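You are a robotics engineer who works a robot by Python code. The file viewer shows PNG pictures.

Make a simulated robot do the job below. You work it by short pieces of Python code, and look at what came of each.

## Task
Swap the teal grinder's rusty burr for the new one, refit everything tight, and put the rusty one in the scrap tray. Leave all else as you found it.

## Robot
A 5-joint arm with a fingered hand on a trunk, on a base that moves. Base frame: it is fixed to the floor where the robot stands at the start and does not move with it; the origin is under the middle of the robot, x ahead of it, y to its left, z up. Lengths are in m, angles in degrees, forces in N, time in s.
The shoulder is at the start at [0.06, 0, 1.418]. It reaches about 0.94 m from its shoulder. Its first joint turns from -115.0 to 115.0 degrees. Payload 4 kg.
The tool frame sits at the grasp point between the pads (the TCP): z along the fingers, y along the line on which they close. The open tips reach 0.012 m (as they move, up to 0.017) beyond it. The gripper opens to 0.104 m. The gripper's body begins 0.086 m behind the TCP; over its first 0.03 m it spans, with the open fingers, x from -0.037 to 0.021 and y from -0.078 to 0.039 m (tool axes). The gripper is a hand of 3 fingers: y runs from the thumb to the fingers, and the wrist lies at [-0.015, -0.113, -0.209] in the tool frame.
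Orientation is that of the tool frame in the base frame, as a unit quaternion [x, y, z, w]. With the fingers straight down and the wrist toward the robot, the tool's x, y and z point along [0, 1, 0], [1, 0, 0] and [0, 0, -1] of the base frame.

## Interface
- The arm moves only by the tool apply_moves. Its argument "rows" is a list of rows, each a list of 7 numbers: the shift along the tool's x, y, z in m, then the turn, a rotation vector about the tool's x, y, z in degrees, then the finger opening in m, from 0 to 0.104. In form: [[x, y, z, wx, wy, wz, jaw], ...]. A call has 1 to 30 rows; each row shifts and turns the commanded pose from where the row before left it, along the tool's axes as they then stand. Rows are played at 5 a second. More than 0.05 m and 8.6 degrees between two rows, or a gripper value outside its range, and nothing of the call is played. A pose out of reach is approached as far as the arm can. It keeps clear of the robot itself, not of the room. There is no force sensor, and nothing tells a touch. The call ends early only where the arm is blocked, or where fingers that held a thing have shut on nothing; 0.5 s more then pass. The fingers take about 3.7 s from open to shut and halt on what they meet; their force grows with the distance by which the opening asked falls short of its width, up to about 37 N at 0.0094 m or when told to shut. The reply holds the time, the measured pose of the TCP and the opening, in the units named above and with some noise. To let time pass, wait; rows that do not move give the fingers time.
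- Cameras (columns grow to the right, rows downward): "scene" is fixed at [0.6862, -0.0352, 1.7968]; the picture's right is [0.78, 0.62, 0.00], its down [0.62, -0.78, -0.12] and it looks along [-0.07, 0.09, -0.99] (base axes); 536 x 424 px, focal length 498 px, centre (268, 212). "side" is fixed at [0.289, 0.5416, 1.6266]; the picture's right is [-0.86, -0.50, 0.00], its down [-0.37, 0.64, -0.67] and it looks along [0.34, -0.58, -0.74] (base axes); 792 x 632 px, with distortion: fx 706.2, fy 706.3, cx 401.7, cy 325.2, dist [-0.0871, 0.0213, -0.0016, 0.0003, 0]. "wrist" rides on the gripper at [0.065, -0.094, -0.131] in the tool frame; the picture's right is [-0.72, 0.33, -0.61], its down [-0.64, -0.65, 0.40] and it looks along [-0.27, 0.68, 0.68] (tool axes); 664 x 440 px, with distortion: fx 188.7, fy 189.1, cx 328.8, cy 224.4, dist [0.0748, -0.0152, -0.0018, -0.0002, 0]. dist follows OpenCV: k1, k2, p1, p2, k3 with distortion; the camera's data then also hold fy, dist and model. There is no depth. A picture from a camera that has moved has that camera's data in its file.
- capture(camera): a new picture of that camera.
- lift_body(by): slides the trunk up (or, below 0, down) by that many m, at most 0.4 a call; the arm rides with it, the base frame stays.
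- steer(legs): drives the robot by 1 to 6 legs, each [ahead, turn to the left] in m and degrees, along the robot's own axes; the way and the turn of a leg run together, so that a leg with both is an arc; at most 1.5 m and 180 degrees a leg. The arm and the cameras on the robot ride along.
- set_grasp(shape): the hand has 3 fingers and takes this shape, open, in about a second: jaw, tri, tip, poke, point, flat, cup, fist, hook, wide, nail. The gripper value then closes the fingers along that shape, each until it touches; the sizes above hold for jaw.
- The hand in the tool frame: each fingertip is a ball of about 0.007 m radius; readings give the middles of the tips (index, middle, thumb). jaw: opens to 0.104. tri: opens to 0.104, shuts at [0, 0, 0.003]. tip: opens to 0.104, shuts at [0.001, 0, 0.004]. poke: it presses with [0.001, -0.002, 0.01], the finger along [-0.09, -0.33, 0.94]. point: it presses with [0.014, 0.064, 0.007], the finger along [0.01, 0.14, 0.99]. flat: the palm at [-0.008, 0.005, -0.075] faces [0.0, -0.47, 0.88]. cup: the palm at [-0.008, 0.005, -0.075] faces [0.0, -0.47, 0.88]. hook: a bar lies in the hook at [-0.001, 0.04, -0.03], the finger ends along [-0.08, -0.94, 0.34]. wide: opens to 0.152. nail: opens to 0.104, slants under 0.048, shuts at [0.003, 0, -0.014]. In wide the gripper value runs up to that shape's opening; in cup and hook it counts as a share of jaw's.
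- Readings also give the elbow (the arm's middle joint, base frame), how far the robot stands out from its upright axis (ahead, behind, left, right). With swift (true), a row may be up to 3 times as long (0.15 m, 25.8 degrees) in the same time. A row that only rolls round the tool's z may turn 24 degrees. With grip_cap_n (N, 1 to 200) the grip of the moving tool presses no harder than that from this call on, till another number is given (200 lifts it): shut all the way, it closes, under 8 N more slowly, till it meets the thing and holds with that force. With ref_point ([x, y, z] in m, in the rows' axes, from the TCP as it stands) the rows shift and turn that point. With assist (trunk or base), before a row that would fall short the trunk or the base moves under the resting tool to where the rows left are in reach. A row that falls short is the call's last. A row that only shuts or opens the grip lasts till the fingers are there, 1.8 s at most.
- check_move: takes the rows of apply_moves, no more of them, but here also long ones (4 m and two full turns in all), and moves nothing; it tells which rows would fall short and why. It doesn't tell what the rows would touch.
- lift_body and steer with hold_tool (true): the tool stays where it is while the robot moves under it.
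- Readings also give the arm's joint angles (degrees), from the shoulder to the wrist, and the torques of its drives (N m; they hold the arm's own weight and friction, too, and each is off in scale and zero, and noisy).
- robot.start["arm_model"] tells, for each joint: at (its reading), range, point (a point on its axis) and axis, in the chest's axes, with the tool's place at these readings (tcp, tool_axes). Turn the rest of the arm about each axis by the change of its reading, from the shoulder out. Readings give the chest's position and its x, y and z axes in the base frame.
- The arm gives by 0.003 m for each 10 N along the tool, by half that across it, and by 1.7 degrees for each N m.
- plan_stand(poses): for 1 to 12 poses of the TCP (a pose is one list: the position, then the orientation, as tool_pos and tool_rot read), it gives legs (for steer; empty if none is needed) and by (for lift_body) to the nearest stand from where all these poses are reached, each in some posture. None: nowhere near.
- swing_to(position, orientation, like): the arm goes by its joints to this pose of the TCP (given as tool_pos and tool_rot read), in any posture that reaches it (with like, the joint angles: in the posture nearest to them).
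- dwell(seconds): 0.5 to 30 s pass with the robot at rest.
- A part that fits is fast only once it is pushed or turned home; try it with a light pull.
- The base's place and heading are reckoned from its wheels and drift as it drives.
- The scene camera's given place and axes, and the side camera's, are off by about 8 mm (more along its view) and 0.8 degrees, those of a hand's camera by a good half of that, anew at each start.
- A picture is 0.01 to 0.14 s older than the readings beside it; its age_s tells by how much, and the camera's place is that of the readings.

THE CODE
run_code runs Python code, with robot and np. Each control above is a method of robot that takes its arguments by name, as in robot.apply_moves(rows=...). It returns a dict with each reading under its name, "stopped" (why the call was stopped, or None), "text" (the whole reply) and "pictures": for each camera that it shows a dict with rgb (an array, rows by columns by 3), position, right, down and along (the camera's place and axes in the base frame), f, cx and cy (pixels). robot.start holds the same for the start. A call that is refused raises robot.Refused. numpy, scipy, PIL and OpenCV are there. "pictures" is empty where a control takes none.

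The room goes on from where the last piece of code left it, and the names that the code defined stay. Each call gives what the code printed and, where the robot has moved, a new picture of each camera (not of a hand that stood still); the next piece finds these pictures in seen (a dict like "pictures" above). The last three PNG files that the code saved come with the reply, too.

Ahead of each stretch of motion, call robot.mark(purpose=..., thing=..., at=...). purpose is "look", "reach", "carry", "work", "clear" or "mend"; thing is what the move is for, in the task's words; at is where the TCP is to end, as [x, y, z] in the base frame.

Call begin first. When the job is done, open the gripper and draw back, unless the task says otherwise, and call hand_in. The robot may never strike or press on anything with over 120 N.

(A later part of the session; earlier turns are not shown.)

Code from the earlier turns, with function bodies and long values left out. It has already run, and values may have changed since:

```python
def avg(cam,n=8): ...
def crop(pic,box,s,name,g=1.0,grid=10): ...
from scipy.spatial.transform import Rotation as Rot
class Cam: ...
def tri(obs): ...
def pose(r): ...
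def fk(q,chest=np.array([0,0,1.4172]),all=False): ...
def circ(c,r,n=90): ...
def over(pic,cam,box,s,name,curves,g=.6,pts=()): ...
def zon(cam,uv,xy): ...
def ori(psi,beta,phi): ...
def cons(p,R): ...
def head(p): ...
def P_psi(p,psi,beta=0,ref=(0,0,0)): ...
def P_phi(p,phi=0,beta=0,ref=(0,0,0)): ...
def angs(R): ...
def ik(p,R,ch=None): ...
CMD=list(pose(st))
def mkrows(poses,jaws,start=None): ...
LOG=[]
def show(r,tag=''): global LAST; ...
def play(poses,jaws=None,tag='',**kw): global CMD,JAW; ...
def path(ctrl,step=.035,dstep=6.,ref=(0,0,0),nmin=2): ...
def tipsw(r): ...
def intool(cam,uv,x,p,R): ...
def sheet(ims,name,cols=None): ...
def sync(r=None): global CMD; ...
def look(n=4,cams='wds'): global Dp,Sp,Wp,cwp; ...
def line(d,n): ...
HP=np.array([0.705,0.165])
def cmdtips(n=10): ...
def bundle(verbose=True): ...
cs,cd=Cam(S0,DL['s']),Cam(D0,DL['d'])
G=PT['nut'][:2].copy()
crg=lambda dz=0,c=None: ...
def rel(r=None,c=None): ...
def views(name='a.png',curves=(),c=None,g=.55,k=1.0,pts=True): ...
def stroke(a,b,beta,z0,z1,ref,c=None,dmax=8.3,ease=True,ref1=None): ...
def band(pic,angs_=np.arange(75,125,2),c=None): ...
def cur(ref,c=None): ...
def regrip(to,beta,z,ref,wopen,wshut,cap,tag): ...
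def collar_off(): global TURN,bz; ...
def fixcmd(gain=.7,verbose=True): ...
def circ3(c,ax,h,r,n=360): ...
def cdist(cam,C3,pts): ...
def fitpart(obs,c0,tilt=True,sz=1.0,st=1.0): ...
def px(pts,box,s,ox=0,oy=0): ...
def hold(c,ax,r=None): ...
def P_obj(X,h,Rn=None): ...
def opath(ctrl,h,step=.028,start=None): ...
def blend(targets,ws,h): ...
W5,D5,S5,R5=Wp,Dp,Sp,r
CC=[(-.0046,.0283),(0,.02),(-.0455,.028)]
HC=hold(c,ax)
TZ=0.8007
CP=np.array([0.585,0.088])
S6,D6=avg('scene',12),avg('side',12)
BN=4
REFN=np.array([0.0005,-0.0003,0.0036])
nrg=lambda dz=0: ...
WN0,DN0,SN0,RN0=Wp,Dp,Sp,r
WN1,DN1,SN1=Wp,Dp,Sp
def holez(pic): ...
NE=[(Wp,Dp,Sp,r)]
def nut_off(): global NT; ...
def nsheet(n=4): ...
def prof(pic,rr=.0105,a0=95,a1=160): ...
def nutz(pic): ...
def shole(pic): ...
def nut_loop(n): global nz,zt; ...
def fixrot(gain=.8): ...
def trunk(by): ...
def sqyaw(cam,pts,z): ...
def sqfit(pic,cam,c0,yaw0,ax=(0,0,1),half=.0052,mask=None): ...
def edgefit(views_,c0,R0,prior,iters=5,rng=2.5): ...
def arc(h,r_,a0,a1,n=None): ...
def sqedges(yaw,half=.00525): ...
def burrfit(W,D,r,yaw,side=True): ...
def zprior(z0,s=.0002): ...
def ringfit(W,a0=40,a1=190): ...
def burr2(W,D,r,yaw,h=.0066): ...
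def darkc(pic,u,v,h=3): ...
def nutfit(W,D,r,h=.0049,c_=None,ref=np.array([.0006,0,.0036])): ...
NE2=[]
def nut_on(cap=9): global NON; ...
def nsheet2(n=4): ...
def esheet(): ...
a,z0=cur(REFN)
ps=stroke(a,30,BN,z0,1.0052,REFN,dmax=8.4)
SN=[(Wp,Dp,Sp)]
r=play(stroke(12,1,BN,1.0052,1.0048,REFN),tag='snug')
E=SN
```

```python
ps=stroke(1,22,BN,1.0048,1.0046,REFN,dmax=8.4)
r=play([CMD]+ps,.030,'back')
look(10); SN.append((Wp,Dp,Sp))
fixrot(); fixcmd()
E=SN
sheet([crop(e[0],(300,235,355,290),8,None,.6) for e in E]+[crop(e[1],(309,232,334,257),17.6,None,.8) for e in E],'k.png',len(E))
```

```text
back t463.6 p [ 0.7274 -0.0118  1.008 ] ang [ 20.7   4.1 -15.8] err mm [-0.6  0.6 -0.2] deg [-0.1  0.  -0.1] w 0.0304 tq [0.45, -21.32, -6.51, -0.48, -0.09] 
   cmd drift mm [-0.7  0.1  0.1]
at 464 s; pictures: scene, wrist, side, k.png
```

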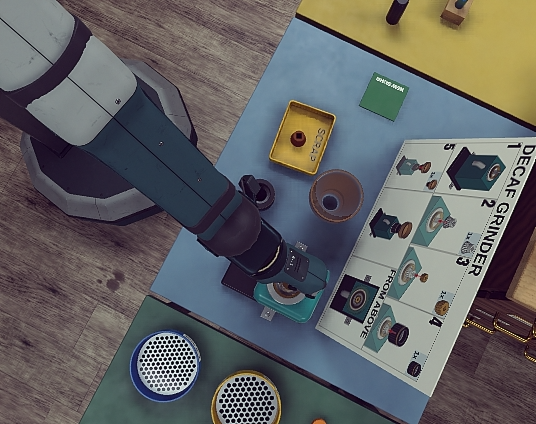

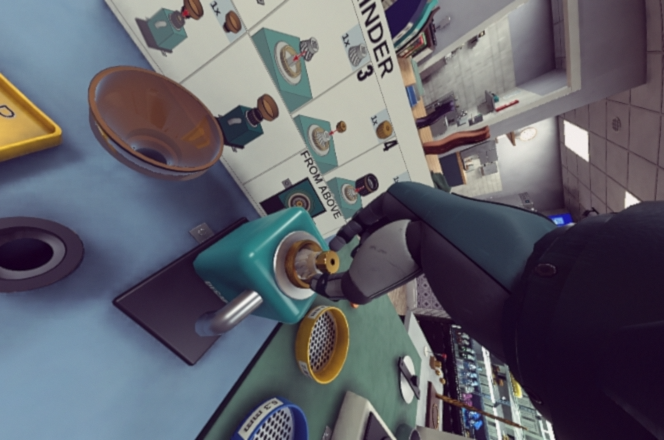

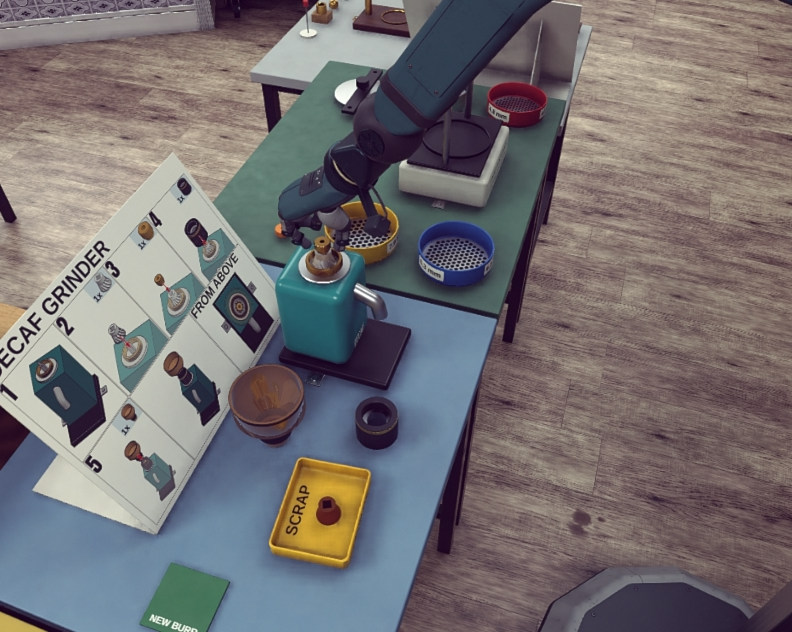

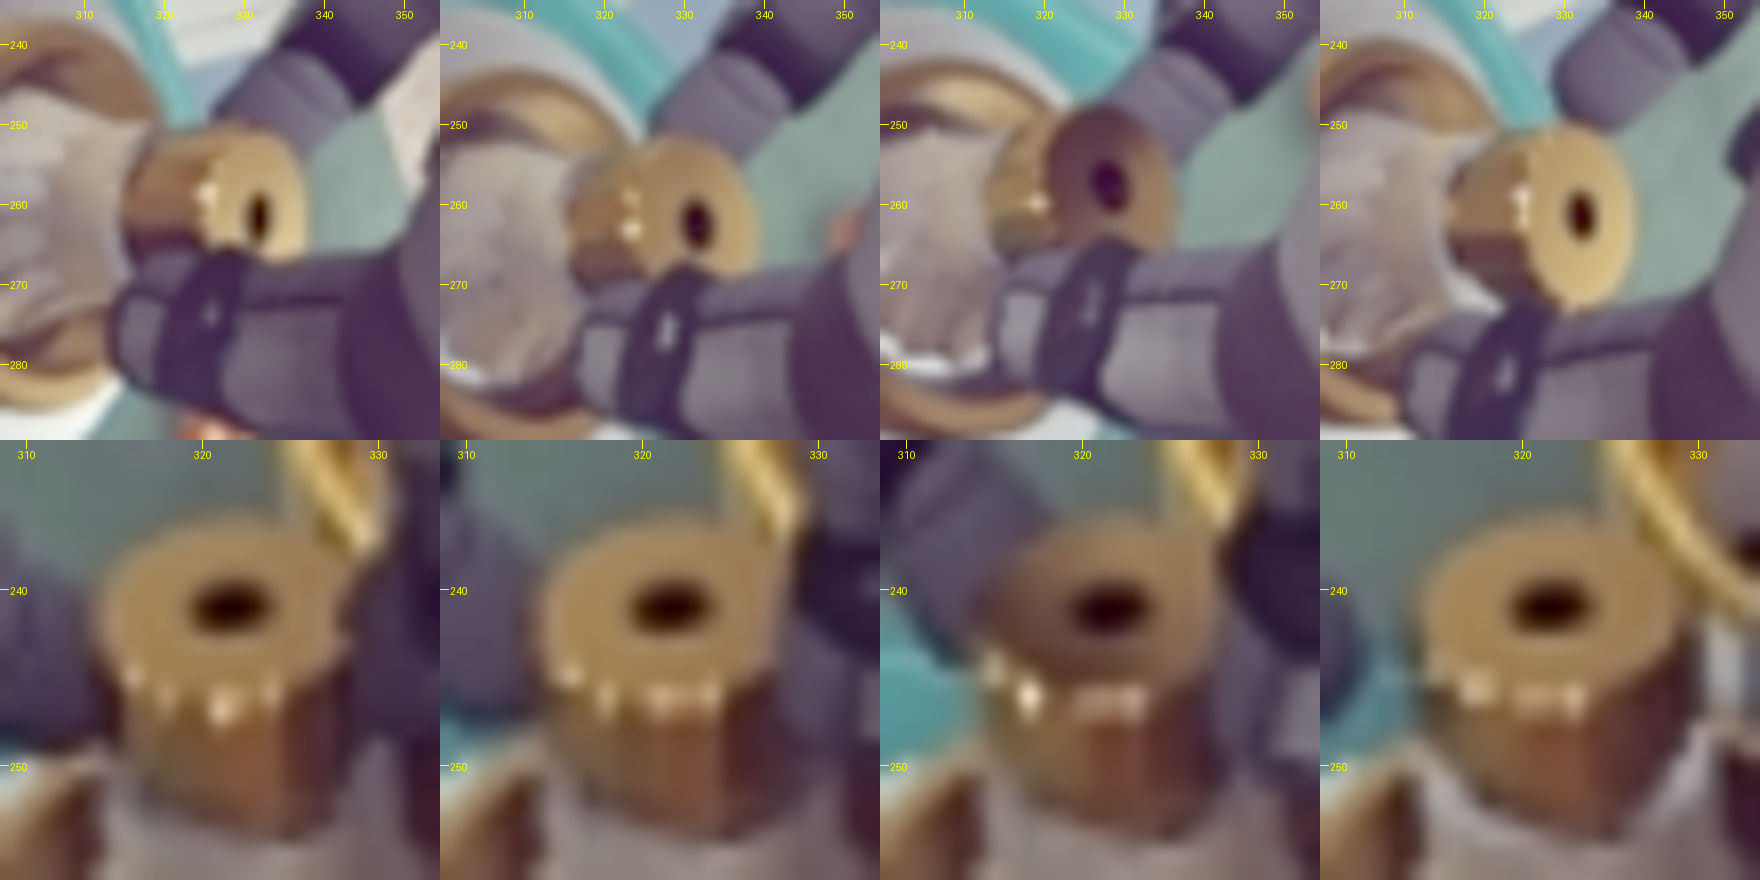

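```python
L=[D5,D6,DN0,DN1,NE[0][1],NE[1][1],SN[0][1],SN[3][1]]
sheet([crop(p,(309,232,334,257),17.6,None,.8) for p in L],'k.png',4)
def hv(p):
    g=p['rgb'].astype(float)[...,:2].mean(-1); yy,xx=np.mgrid[238:245,317:327]; sub=g[238:245,317:327]
    from scipy.optimize import least_squares
    f=lambda q:((q[0]+q[1]*(xx-321.5)+q[2]*(yy-241))*(1-q[3]*np.exp(-(((xx-q[4])/q[6])**2+((yy-q[5])/q[7])**2)**1.5))-sub).ravel()
    s=least_squares(f,[130,0,0,.9,321.5,241,2.3,1.4],loss='soft_l1',f_scale=5); return np.round(s.x[4:],2)
for p in L+[SN[1][1],SN[2][1]]: print(hv(p))
print('off'); 
for e in NE: print(hv(e[1]),end=' ')
print('on')
for e in NE2: print(hv(e[1]),end=' ')
```

```text
[319.44 239.72  24.06  15.03]
[321.66 240.96   2.32   1.53]
[321.74 240.89   2.35   1.56]
[321.74 240.71   2.36   1.83]
[319.81 239.35   5.36   3.07]
[319.98 240.43   4.04   1.82]
[321.67 241.01   2.36   1.51]
[321.66 240.99   2.37   1.51]
[321.67 241.02   2.35   1.52]
[321.59 241.15   2.36   1.49]
off
[319.81 239.35   5.36   3.07] [319.98 240.43   4.04   1.82] [320.   240.38   4.06   1.81] [324.13 239.21   6.34   2.74] [319.12 242.58   5.89   3.55] [319.55 239.36   4.56   2.47] [321.44 240.01   2.42   1.58] [319.73 239.2    4.44   2.23] [321.55 239.96   2.32   1.51] [319.71 239.14   4.71   2.17] [319.62 238.96   4.67   2.14] [321.5  239.58   2.43   1.6 ] [319.93 238.9    4.39   2.02] [321.57 239.28   2.37   1.62] [319.93 238.73   4.41   2.1 ] on
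[319.57 238.87   4.82   2.04] [319.56 238.84   5.51   2.36] [319.61 238.97   4.77   2.07] [319.55 238.92   5.1    2.3 ] [319.79 239.12   4.57   2.2 ] [319.48 239.13   5.07   2.35] [319.53 239.08   5.07   2.49] [281.51 242.97  22.95   3.04] [319.47 239.17   5.15   2.68] [319.53 239.1    5.31   2.87] [319.56 239.04   5.32   3.03] [319.72 239.01   5.74   3.21] [321.64 240.84   2.23   1.43] [319.52 239.27   4.75   3.02] [319.68 239.21   5.18   3.21] [319.77 239.41   5.17   3.13]
at 464 s; pictures: k.png
```

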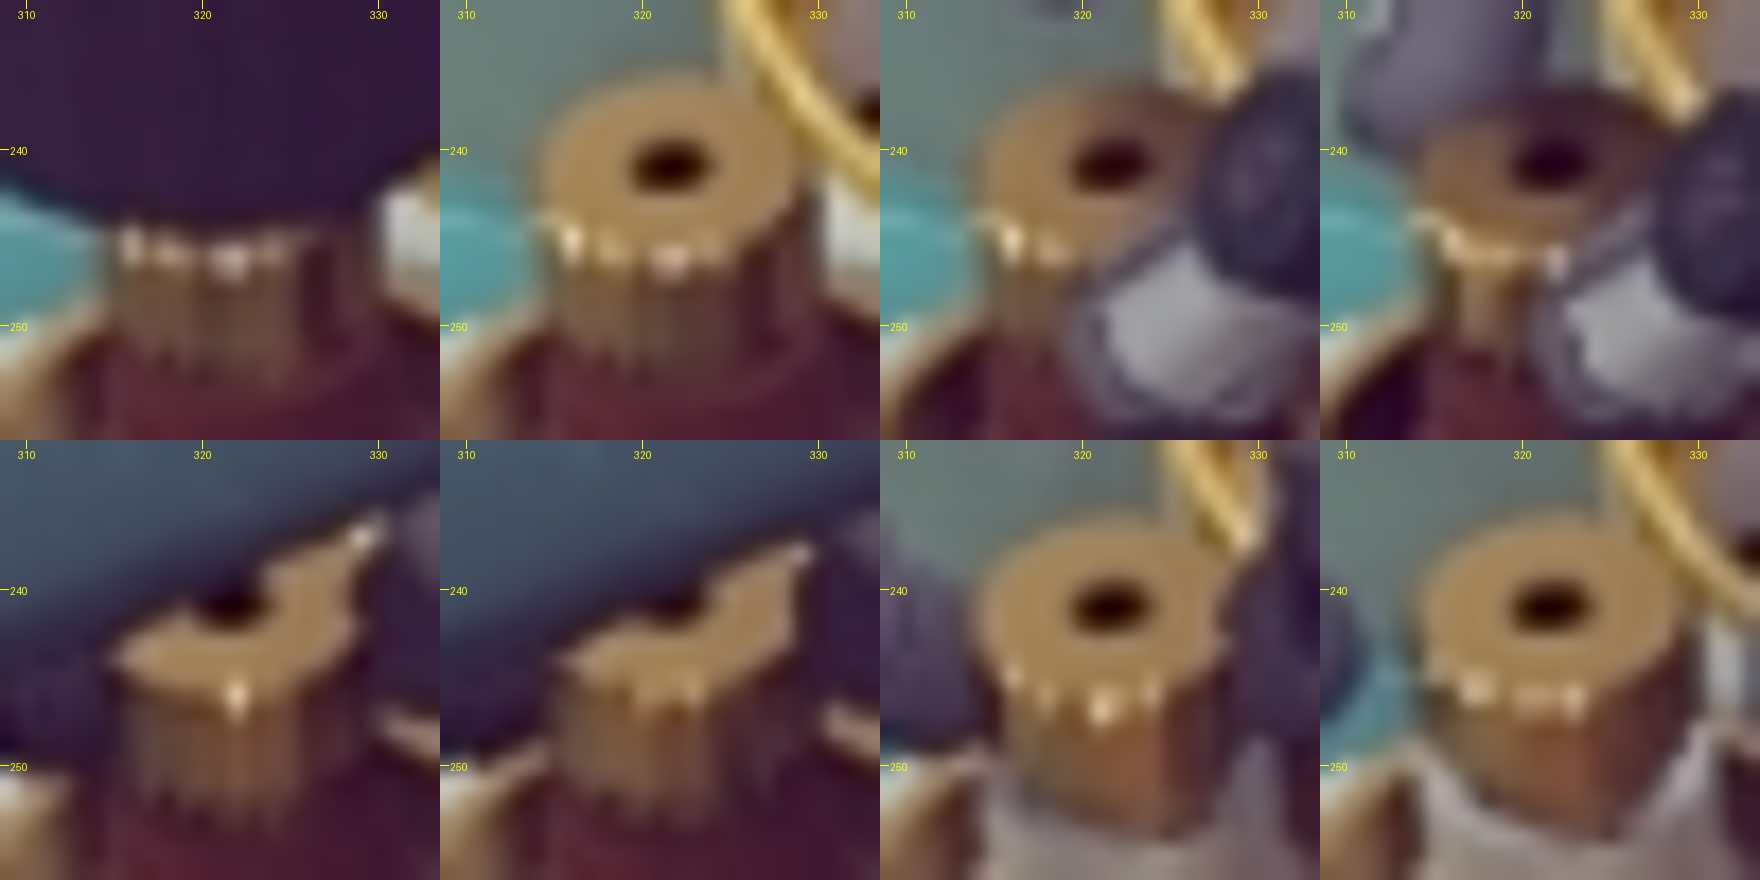

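```python
r=play([CMD],.010,'grip',grip_cap_n=14); print(r['fingertips']); rel()
look(10); SN2=[(Wp,Dp,Sp)]
for a,b in ((22,14),(14,5)):
    r=play(stroke(a,b,BN,1.0046,1.0046,REFN),tag='snug'); print(r['fingertips']); rel()
    look(10); SN2.append((Wp,Dp,Sp))
E=SN[-1:]+SN2
sheet([crop(e[0],(300,235,355,290),8,None,.6) for e in E]+[crop(e[1],(309,232,334,257),17.6,None,.8) for e in E],'k.png',len(E))
print([hv(e[1]) for e in E])
```

```text
grip t464.9 p [ 0.7273 -0.0118  1.0096] ang [ 20.7   3.9 -15.8] err mm [-0.2  0.5  1.3] deg [ 0.  -0.2  0. ] w 0.0174 tq [0.09, -21.25, -5.44, -0.08, -0.11] 
[[0.0006, 0.0139, 0.0046], [-0.0074, -0.0035, -0.0527], [0.0, -0.0162, 0.0012]]
   index [0.0126 0.0054 1.0041] thumb [-0.0154 -0.0048  1.0096] mid [-0.0014  0.0003  1.0068] rad [0.0137 0.0161]
snug t466.5 p [ 0.7275 -0.0118  1.0101] ang [ 12.9   4.1 -10. ] err mm [-0.6  1.   1.9] deg [-0.1  0.1  0.1] w 0.015 tq [2.0, -22.4, -5.75, -0.11, -0.16] 
[[0.0011, 0.0143, 0.0043], [-0.0076, -0.0034, -0.0579], [-0.0018, -0.0165, 0.0021]]
   index [0.0134 0.0047 1.0047] thumb [-0.0158 -0.0045  1.0095] mid [-0.0012  0.0001  1.0071] rad [0.0142 0.0164]
snug t467.4 p [ 0.7274 -0.0123  1.0083] ang [ 3.8  4.  -4.1] err mm [-0.8  1.   0.1] deg [-0.1  0.   0.1] w 0.0145 tq [2.88, -22.42, -6.87, -0.32, -0.11] 
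[[0.0011, 0.0143, 0.0043], [-0.0076, -0.0034, -0.0579], [-0.0032, -0.016, 0.0026]]
   index [0.0137 0.0025 1.0029] thumb [-0.0161 -0.0037  1.0071] mid [-0.0012 -0.0006  1.005 ] rad [0.0139 0.0165]
[array([321.66, 240.99,   2.37,   1.51]), array([321.68, 241.02,   2.37,   1.51]), array([321.68, 241.02,   2.38,   1.51]), array([321.68, 241.03,   2.36,   1.52])]
at 467 s; pictures: scene, wrist, side, k.png
```

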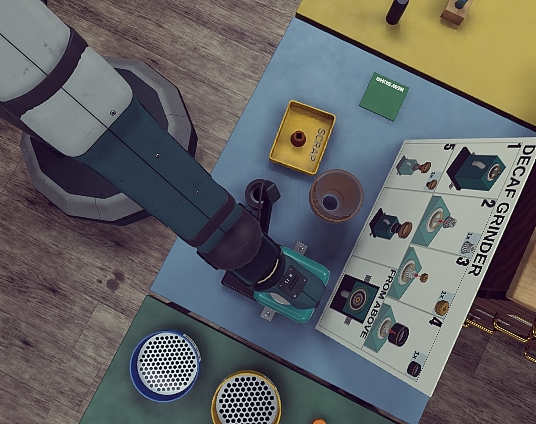

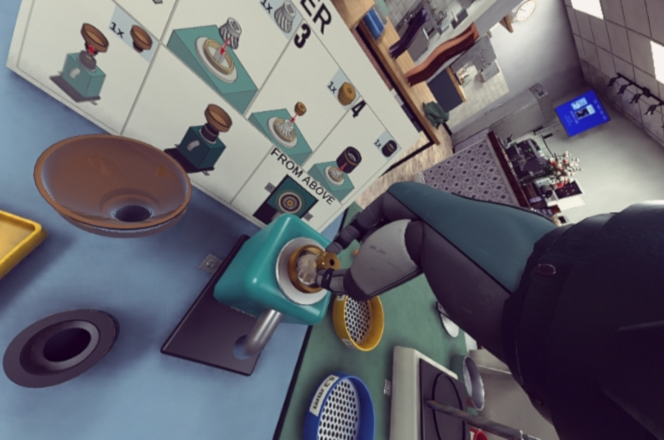

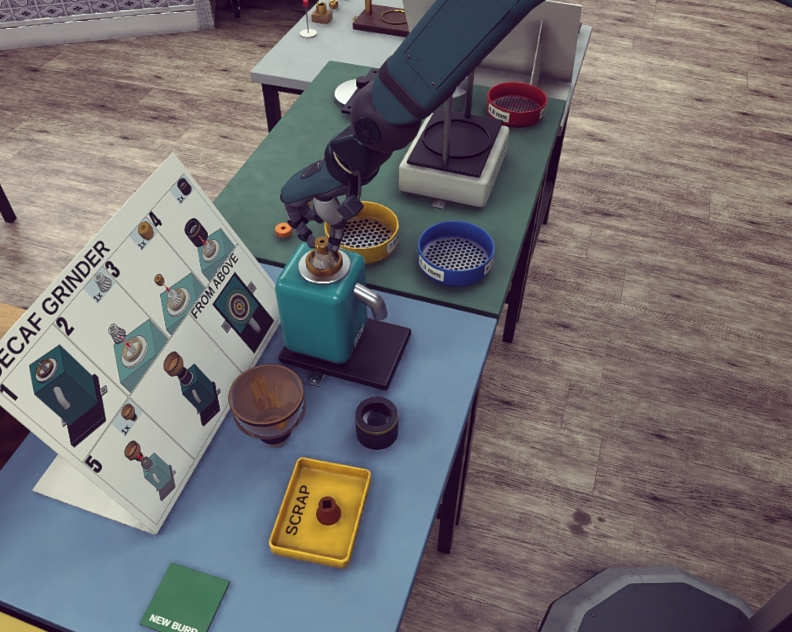

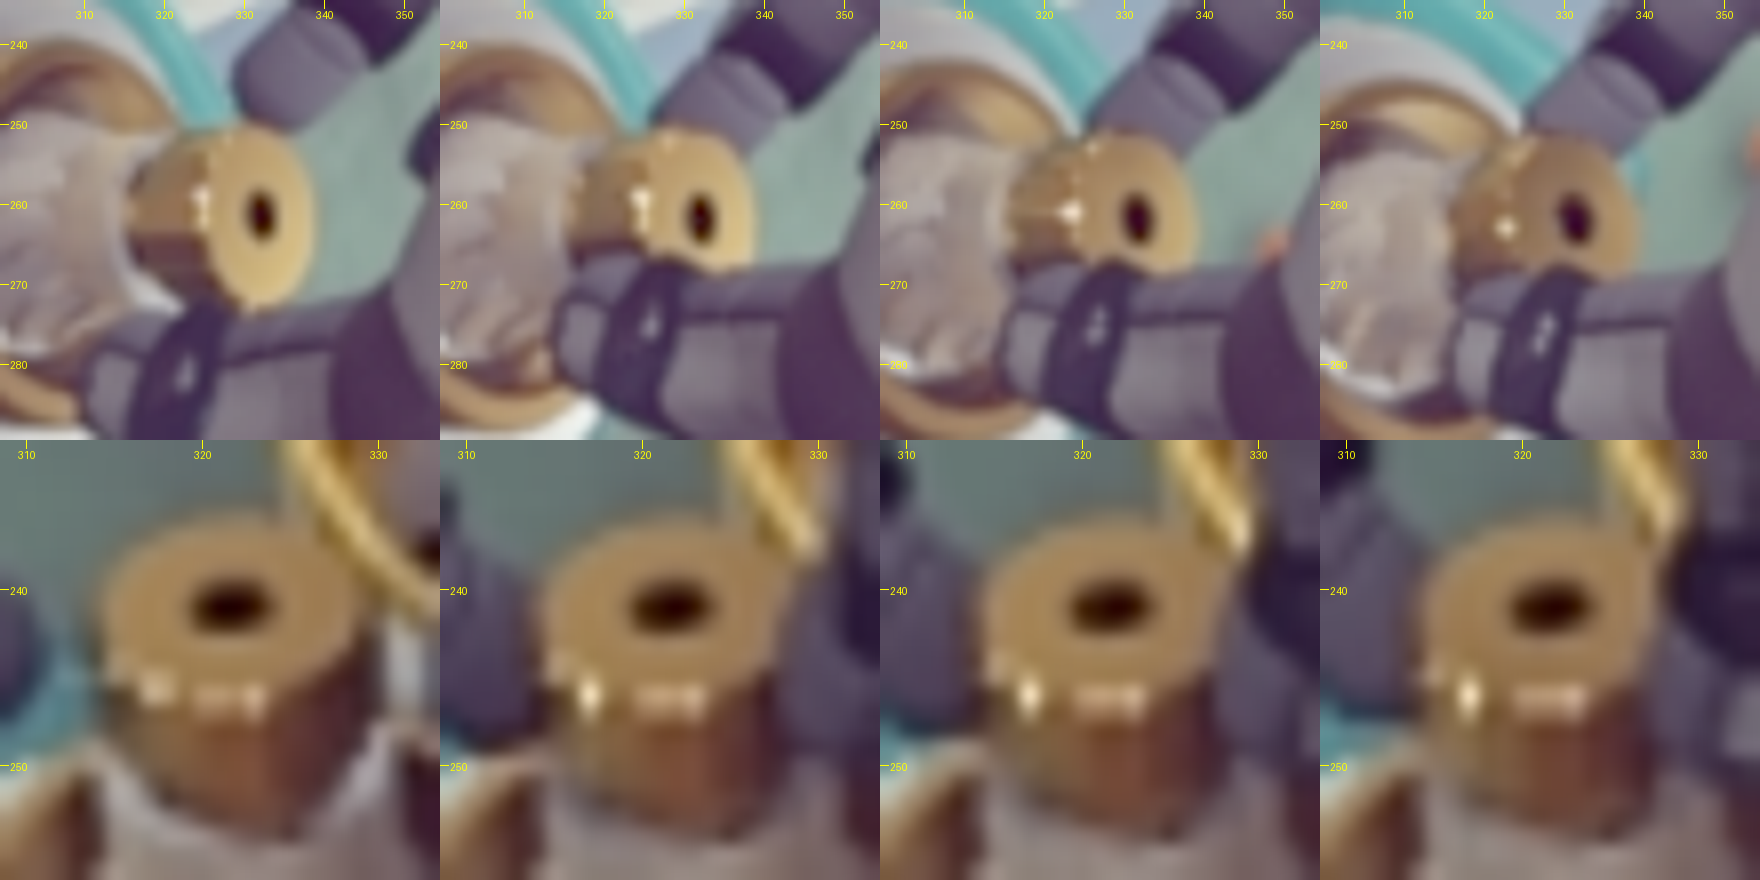

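```python
r=play(stroke(5,-4,BN,1.0046,1.0046,REFN),tag='snug'); print(r['fingertips']); rel()
look(10); SN2.append((Wp,Dp,Sp))
E=SN2
sheet([crop(e[1],(309,232,334,257),17.6,None,.8) for e in E],'k.png',len(E))
print(CC,HC,CP,HP,TZ)
cv=[circ([0.586,0.088,.8475],.028),circ([0.586,0.088,.8475],.020),circ([0.586,0.088,.802],.028)]
views('a.png',cv,c=[0.586,0.088,.83],k=1.0,pts=False)
```

```text
snug t468.4 p [ 0.7287 -0.0129  1.0084] ang [-5.1  4.1  1.7] err mm [0.6 0.8 0.2] deg [-0.1  0.1  0.2] w 0.0147 tq [1.92, -21.62, -5.57, -0.19, -0.03] 
[[0.0016, 0.0133, 0.0038], [-0.0076, -0.0034, -0.0579], [-0.0033, -0.0166, 0.0031]]
   index [0.0142 0.0007 1.0037] thumb [-0.0159 -0.0016  1.0064] mid [-0.0009 -0.0004  1.0051] rad [0.0142 0.016 ]
[(-0.0046, 0.0283), (0, 0.02), (-0.0455, 0.028)] {'c': array([-0.001 , -0.0022, -0.0108]), 'a': array([-0.2245, -0.1651, -0.9604])} [0.585 0.088] [0.705 0.165] 0.8007
at 468 s; pictures: scene, wrist, side, k.png, a.png
```

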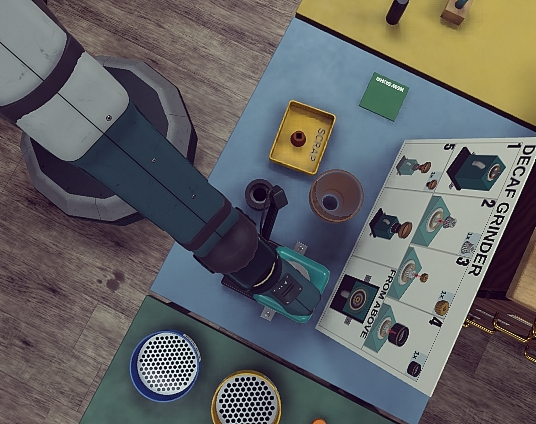

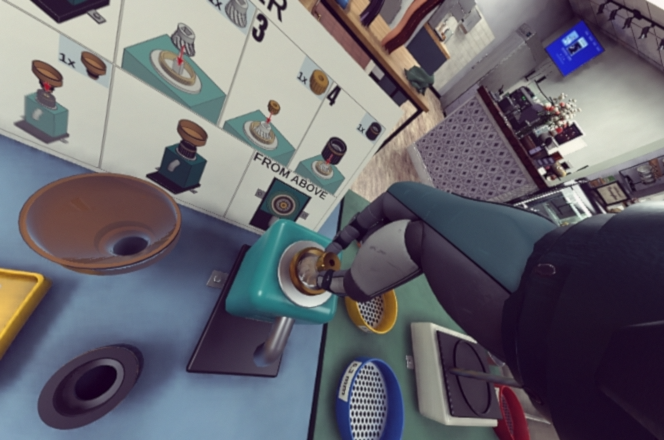

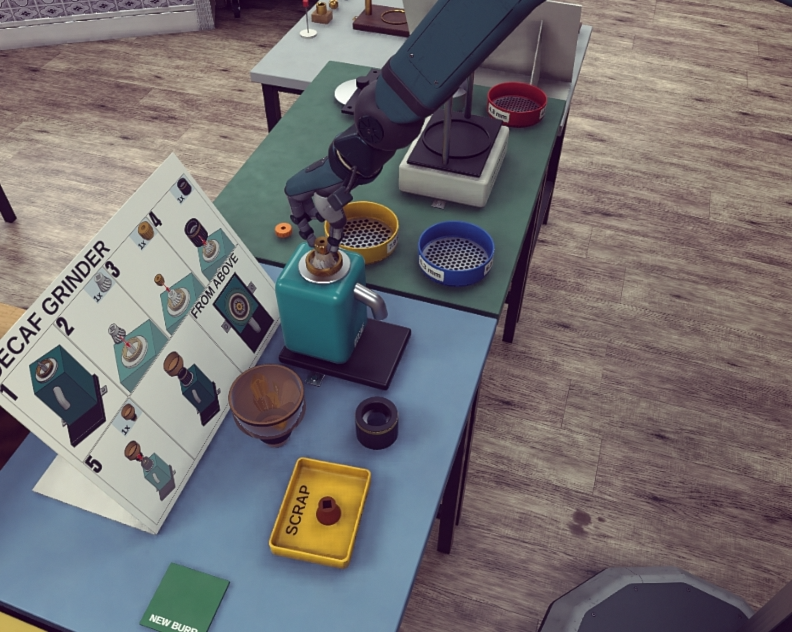

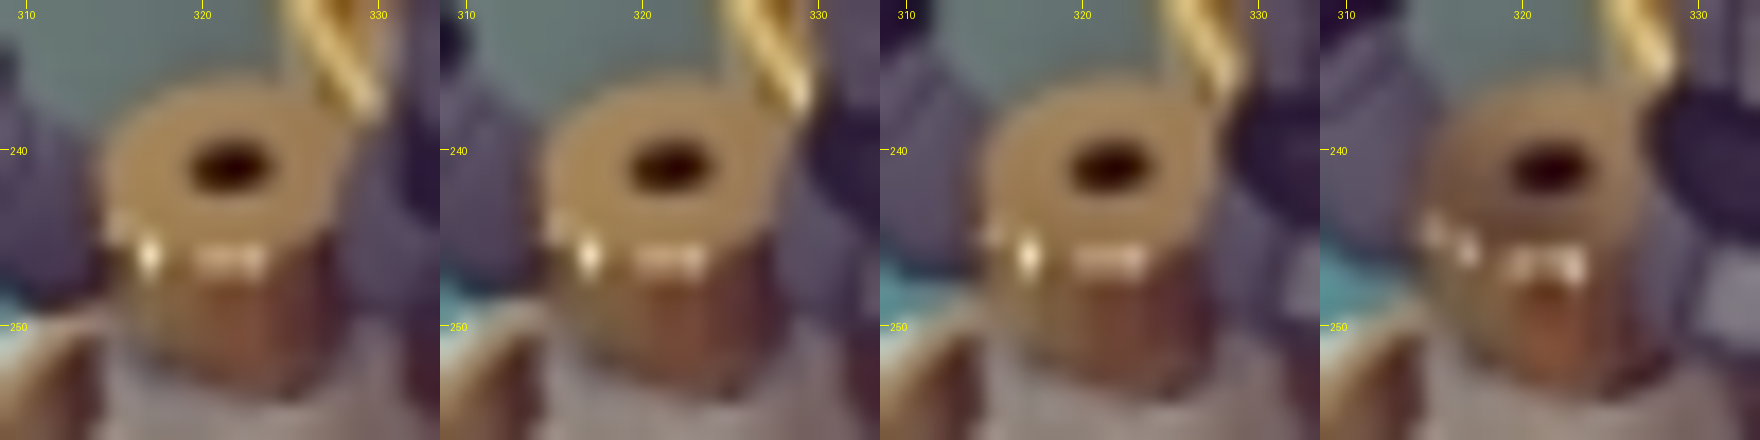

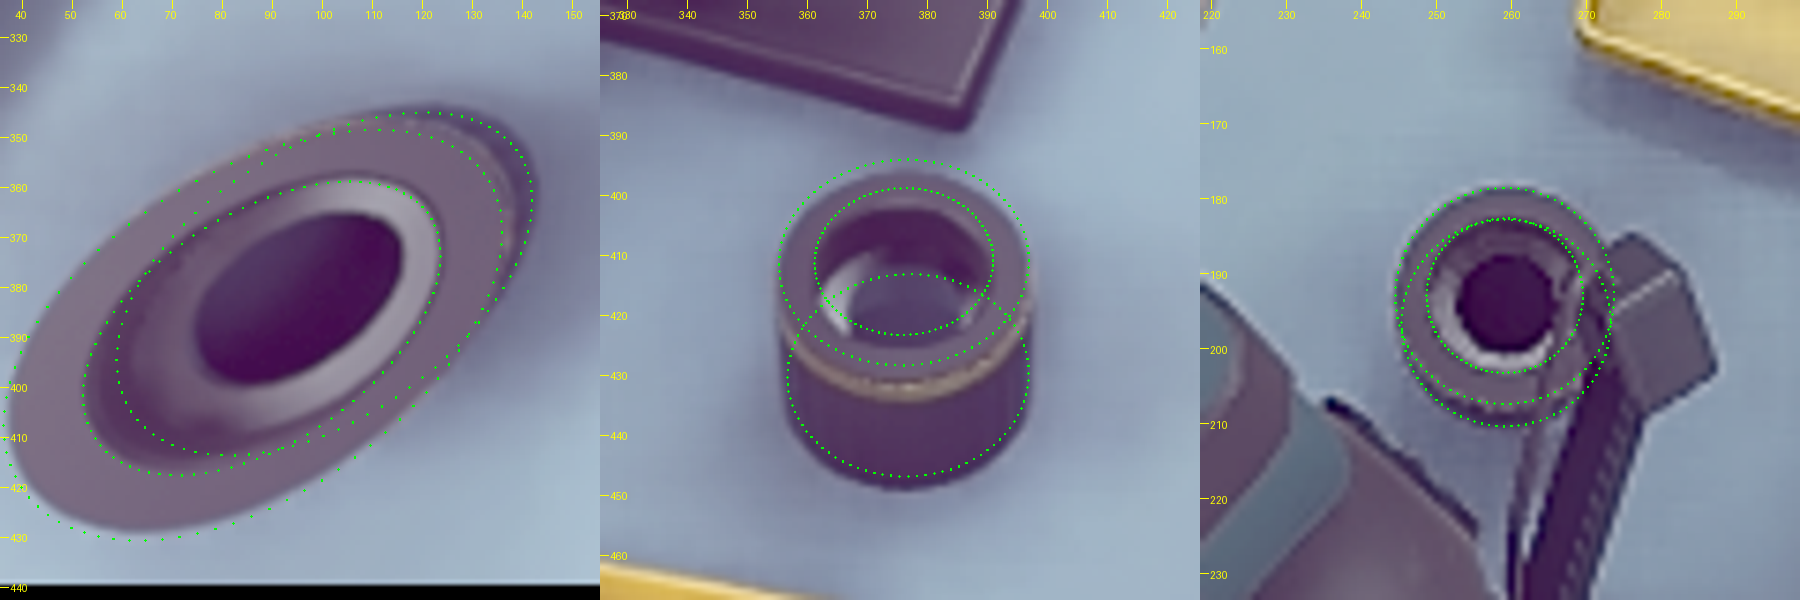

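```python
c0=np.array([.586,.088,.846])
up=lambda c,R:np.r_[R[:2,2]/.001,Rot.from_matrix(R).as_rotvec()[2]/.001]
vW=(Wp,cwp,[arc(0,.020,0,355),arc(0,.028,0,355)])
vD=(Dp,cd,[arc(0,.020,0,355),arc(0,.028,220,350),arc(-.0455,.028,60,180)])
vS=(Sp,cs,[arc(0,.020,80,350),arc(0,.028,80,220)])
print(edgefit([vW,vD,vS],c0,np.eye(3),up,rng=3))
for z in (.8462,.844):
  for v in (vW,vD,vS):
    print(z,edgefit([v],c0*[1,1,0]+[0,0,z],np.eye(3),lambda c,R:np.r_[up(c,R),(c[2]-z)/1e-6],rng=3)[::2])
print([ (t,r['tool_pos'],np.round(tipsw(r)[[0,2]],4).tolist()) for t,r,c in LOG[40:44]])
```

```text
(array([0.5858, 0.089 , 0.8434]), array([[ 1.    ,  0.    ,  0.0003],
       [-0.    ,  1.    , -0.0002],
       [-0.0003,  0.0002,  1.    ]]), 0.27)
0.8462 (array([0.5865, 0.0886, 0.8462]), 0.38)
0.8462 (array([0.5846, 0.0906, 0.8462]), 0.2)
0.8462 (array([0.5859, 0.089 , 0.8462]), 0.15)
0.844 (array([0.5859, 0.0889, 0.844 ]), 0.34)
0.844 (array([0.5854, 0.0894, 0.844 ]), 0.26)
0.844 (array([0.5856, 0.0893, 0.844 ]), 0.14)
[('carry collar', [0.5851, 0.0894, 0.8486], [[0.614, 0.1002, 0.8402], [0.554, 0.0728, 0.8517]]), ('set collar', [0.5851, 0.0887, 0.8361], [[0.614, 0.0995, 0.8277], [0.554, 0.0721, 0.8392]]), ('seat collar', [0.5856, 0.0896, 0.8342], [[0.6145, 0.1004, 0.8258], [0.5545, 0.073, 0.8373]]), ('open', [0.5862, 0.0893, 0.8333], [[0.6247, 0.1065, 0.8226], [0.5456, 0.0709, 0.8375]])]
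at 468 s; pictures: none, as the robot has not moved
```

```python
CP=np.array([.5857,.0891]); CTOP=.8437; REFK=np.array([0,-.0012,.0035])
robot.mark(purpose="clear",thing="nut that holds the new burr",at=[float(G[0]),float(G[1]),1.008])
r=play([CMD],.032,'open'); fixrot(); fixcmd()
robot.mark(purpose="reach",thing="grinder's collar",at=[float(CP[0]),float(CP[1]),CTOP-.012+.0035])
ps=path([[*G,1.05,3,0],[.63,.06,1.04,1,0],[*CP,.95,0,0],[*CP,.88,0,0],[*CP,CTOP-.012,0,0]],step=.035,ref=REFK)
print(len(ps)); print(np.round([p[0] for p in ps],3))
jw=np.clip(np.linspace(.032,.11,len(ps)),.032,.072)
print(robot.check_move(rows=mkrows(ps,jw))['text'])
r=play(ps,jw,'to collar'); rel(r,CP)
look(6); cv=[circ([*CP,CTOP],.028),circ([*CP,CTOP],.020),circ([*CP,TZ],.028)]
views('a.png',cv,c=[*CP,.83],k=1.0)
views('b.png',[],c=[*G,1.0],k=.7,pts=False)
```

```text
open t470.3 p [ 0.7287 -0.0127  1.0086] ang [-5.1  4.2  1.7] err mm [0.6 1.  0.4] deg [-0.1  0.2  0.1] w 0.0322 tq [0.6, -21.48, -6.71, -0.43, -0.1] 
   cmd drift mm [0.1 0.3 0.1]
13
[[ 0.727 -0.012  1.021]
 [ 0.715 -0.003  1.042]
 [ 0.69   0.016  1.049]
 [ 0.664  0.036  1.046]
 [ 0.639  0.054  1.034]
 [ 0.618  0.068  1.014]
 [ 0.603  0.078  0.986]
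 [ 0.593  0.086  0.956]
 [ 0.587  0.089  0.924]
 [ 0.587  0.089  0.891]
 [ 0.587  0.089  0.863]
 [ 0.587  0.089  0.845]
 [ 0.587  0.089  0.835]]
every row is in reach
fingertips at the last pose, as now bent (base frame): [[0.61, 0.093, 0.832], [0.585, 0.08, 0.882], [0.564, 0.087, 0.832]]
to collar t473.3 p [0.5885 0.0895 0.8358] ang [ 7.9 -0.2  0.2] err mm [1.6 0.2 0.6] deg [ 0.2 -0.2 -0.1] w 0.0729 tq [0.83, -19.8, -3.15, -0.61, -0.13] 
   index [0.0442 0.0061 0.8319] thumb [-0.0399 -0.0047  0.8332] mid [0.0022 0.0007 0.8325] rad [0.0446 0.0402]
at 473 s; pictures: scene, wrist, side, a.png, b.png
```

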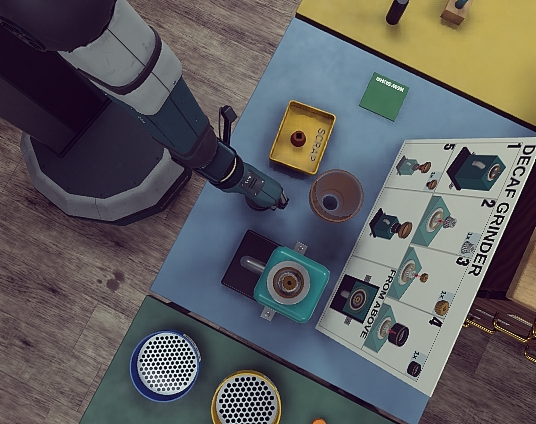

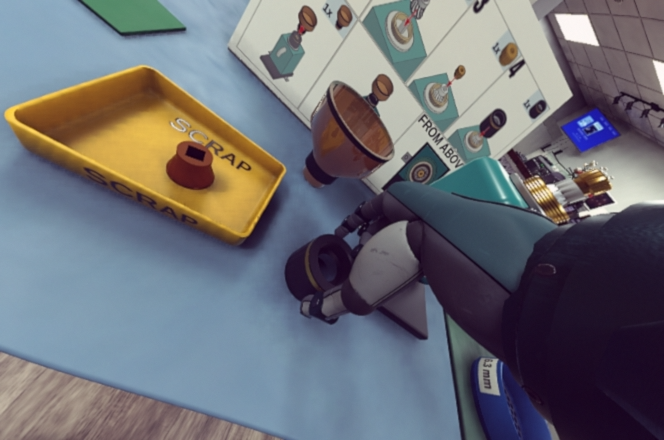

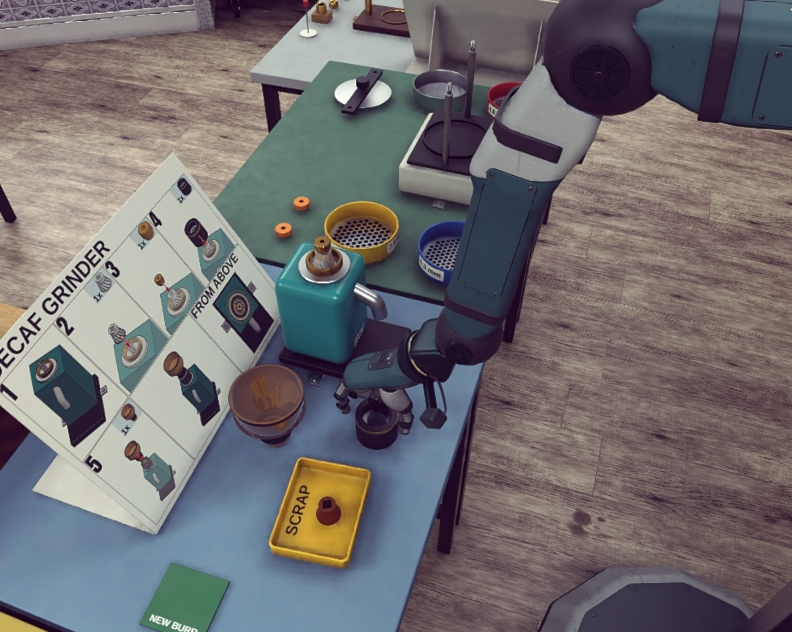

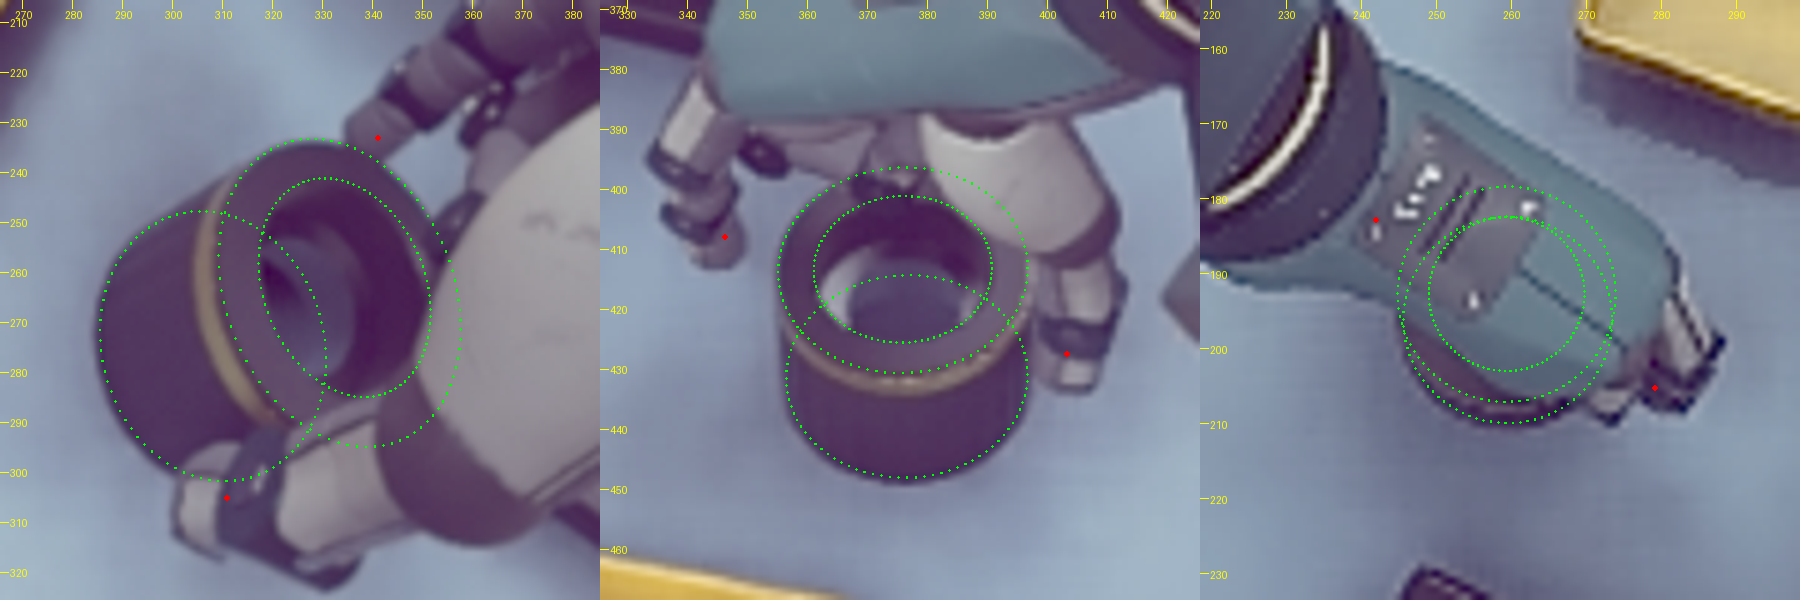

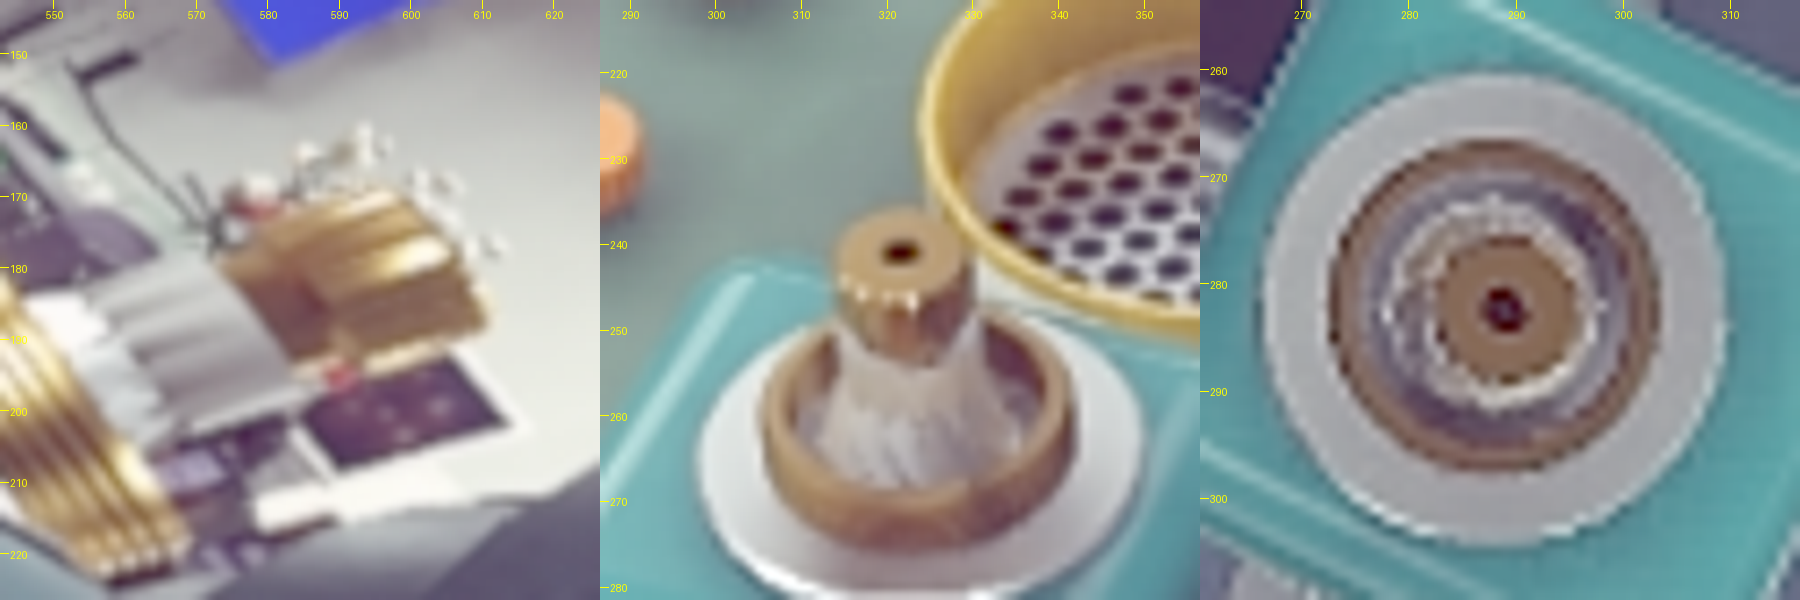

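```python
WN,DN,SNs=Wp,Dp,Sp
r=play(line([-.0012,-.0003,-.0005],1),.060,'close',grip_cap_n=18)
r=play([CMD],.044,'grip'); rel(r,CP); print(r['fingertips'])
look(6)
views('a.png',cv,c=[*CP,.83],k=1.0)
def colfit(c0,R0=np.eye(3),useD=True,wa=None,da=None):
    vW=(Wp,cwp,wa or [arc(0,.020,-40,190),arc(-.043,.028,65,160),arc(0,.028,-20,40)])
    vD=(Dp,cd,da or [arc(0,.020,-40,170),arc(-.043,.028,55,200)])
    return edgefit([vW]+([vD] if useD else []),np.array(c0,float),R0,lambda c,R:np.r_[Rot.from_matrix(R).as_rotvec()[2]/.001],rng=2.5)
c,Rc,e=colfit([*CP,CTOP]); print(c,np.degrees(Rc[:2,2]),e)
```

```text
close t474.0 p [0.587  0.0892 0.8341] ang [ 7.9 -0.2  0.2] err mm [ 1.3  0.2 -0.6] deg [ 0.2 -0.2 -0.1] w 0.0655 tq [0.56, -19.5, -3.28, -0.54, -0.11] 
grip t475.1 p [0.5871 0.0893 0.8339] ang [ 7.9 -0.2  0.2] err mm [ 1.4  0.3 -0.8] deg [ 0.2 -0.2 -0.1] w 0.0504 tq [0.78, -20.02, -3.58, -0.56, -0.1] 
   index [0.0341 0.004  0.8297] thumb [-0.0313 -0.0047  0.831 ] mid [ 0.0014 -0.0003  0.8303] rad [0.0343 0.0317]
[[-0.0007, 0.0329, 0.0043], [-0.0095, -0.0027, -0.0538], [-0.0004, -0.0331, 0.0028]]
[0.5871 0.0895 0.8442] [ 0.538  -1.7986] 0.29
at 475 s; pictures: scene, wrist, side, a.png
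```

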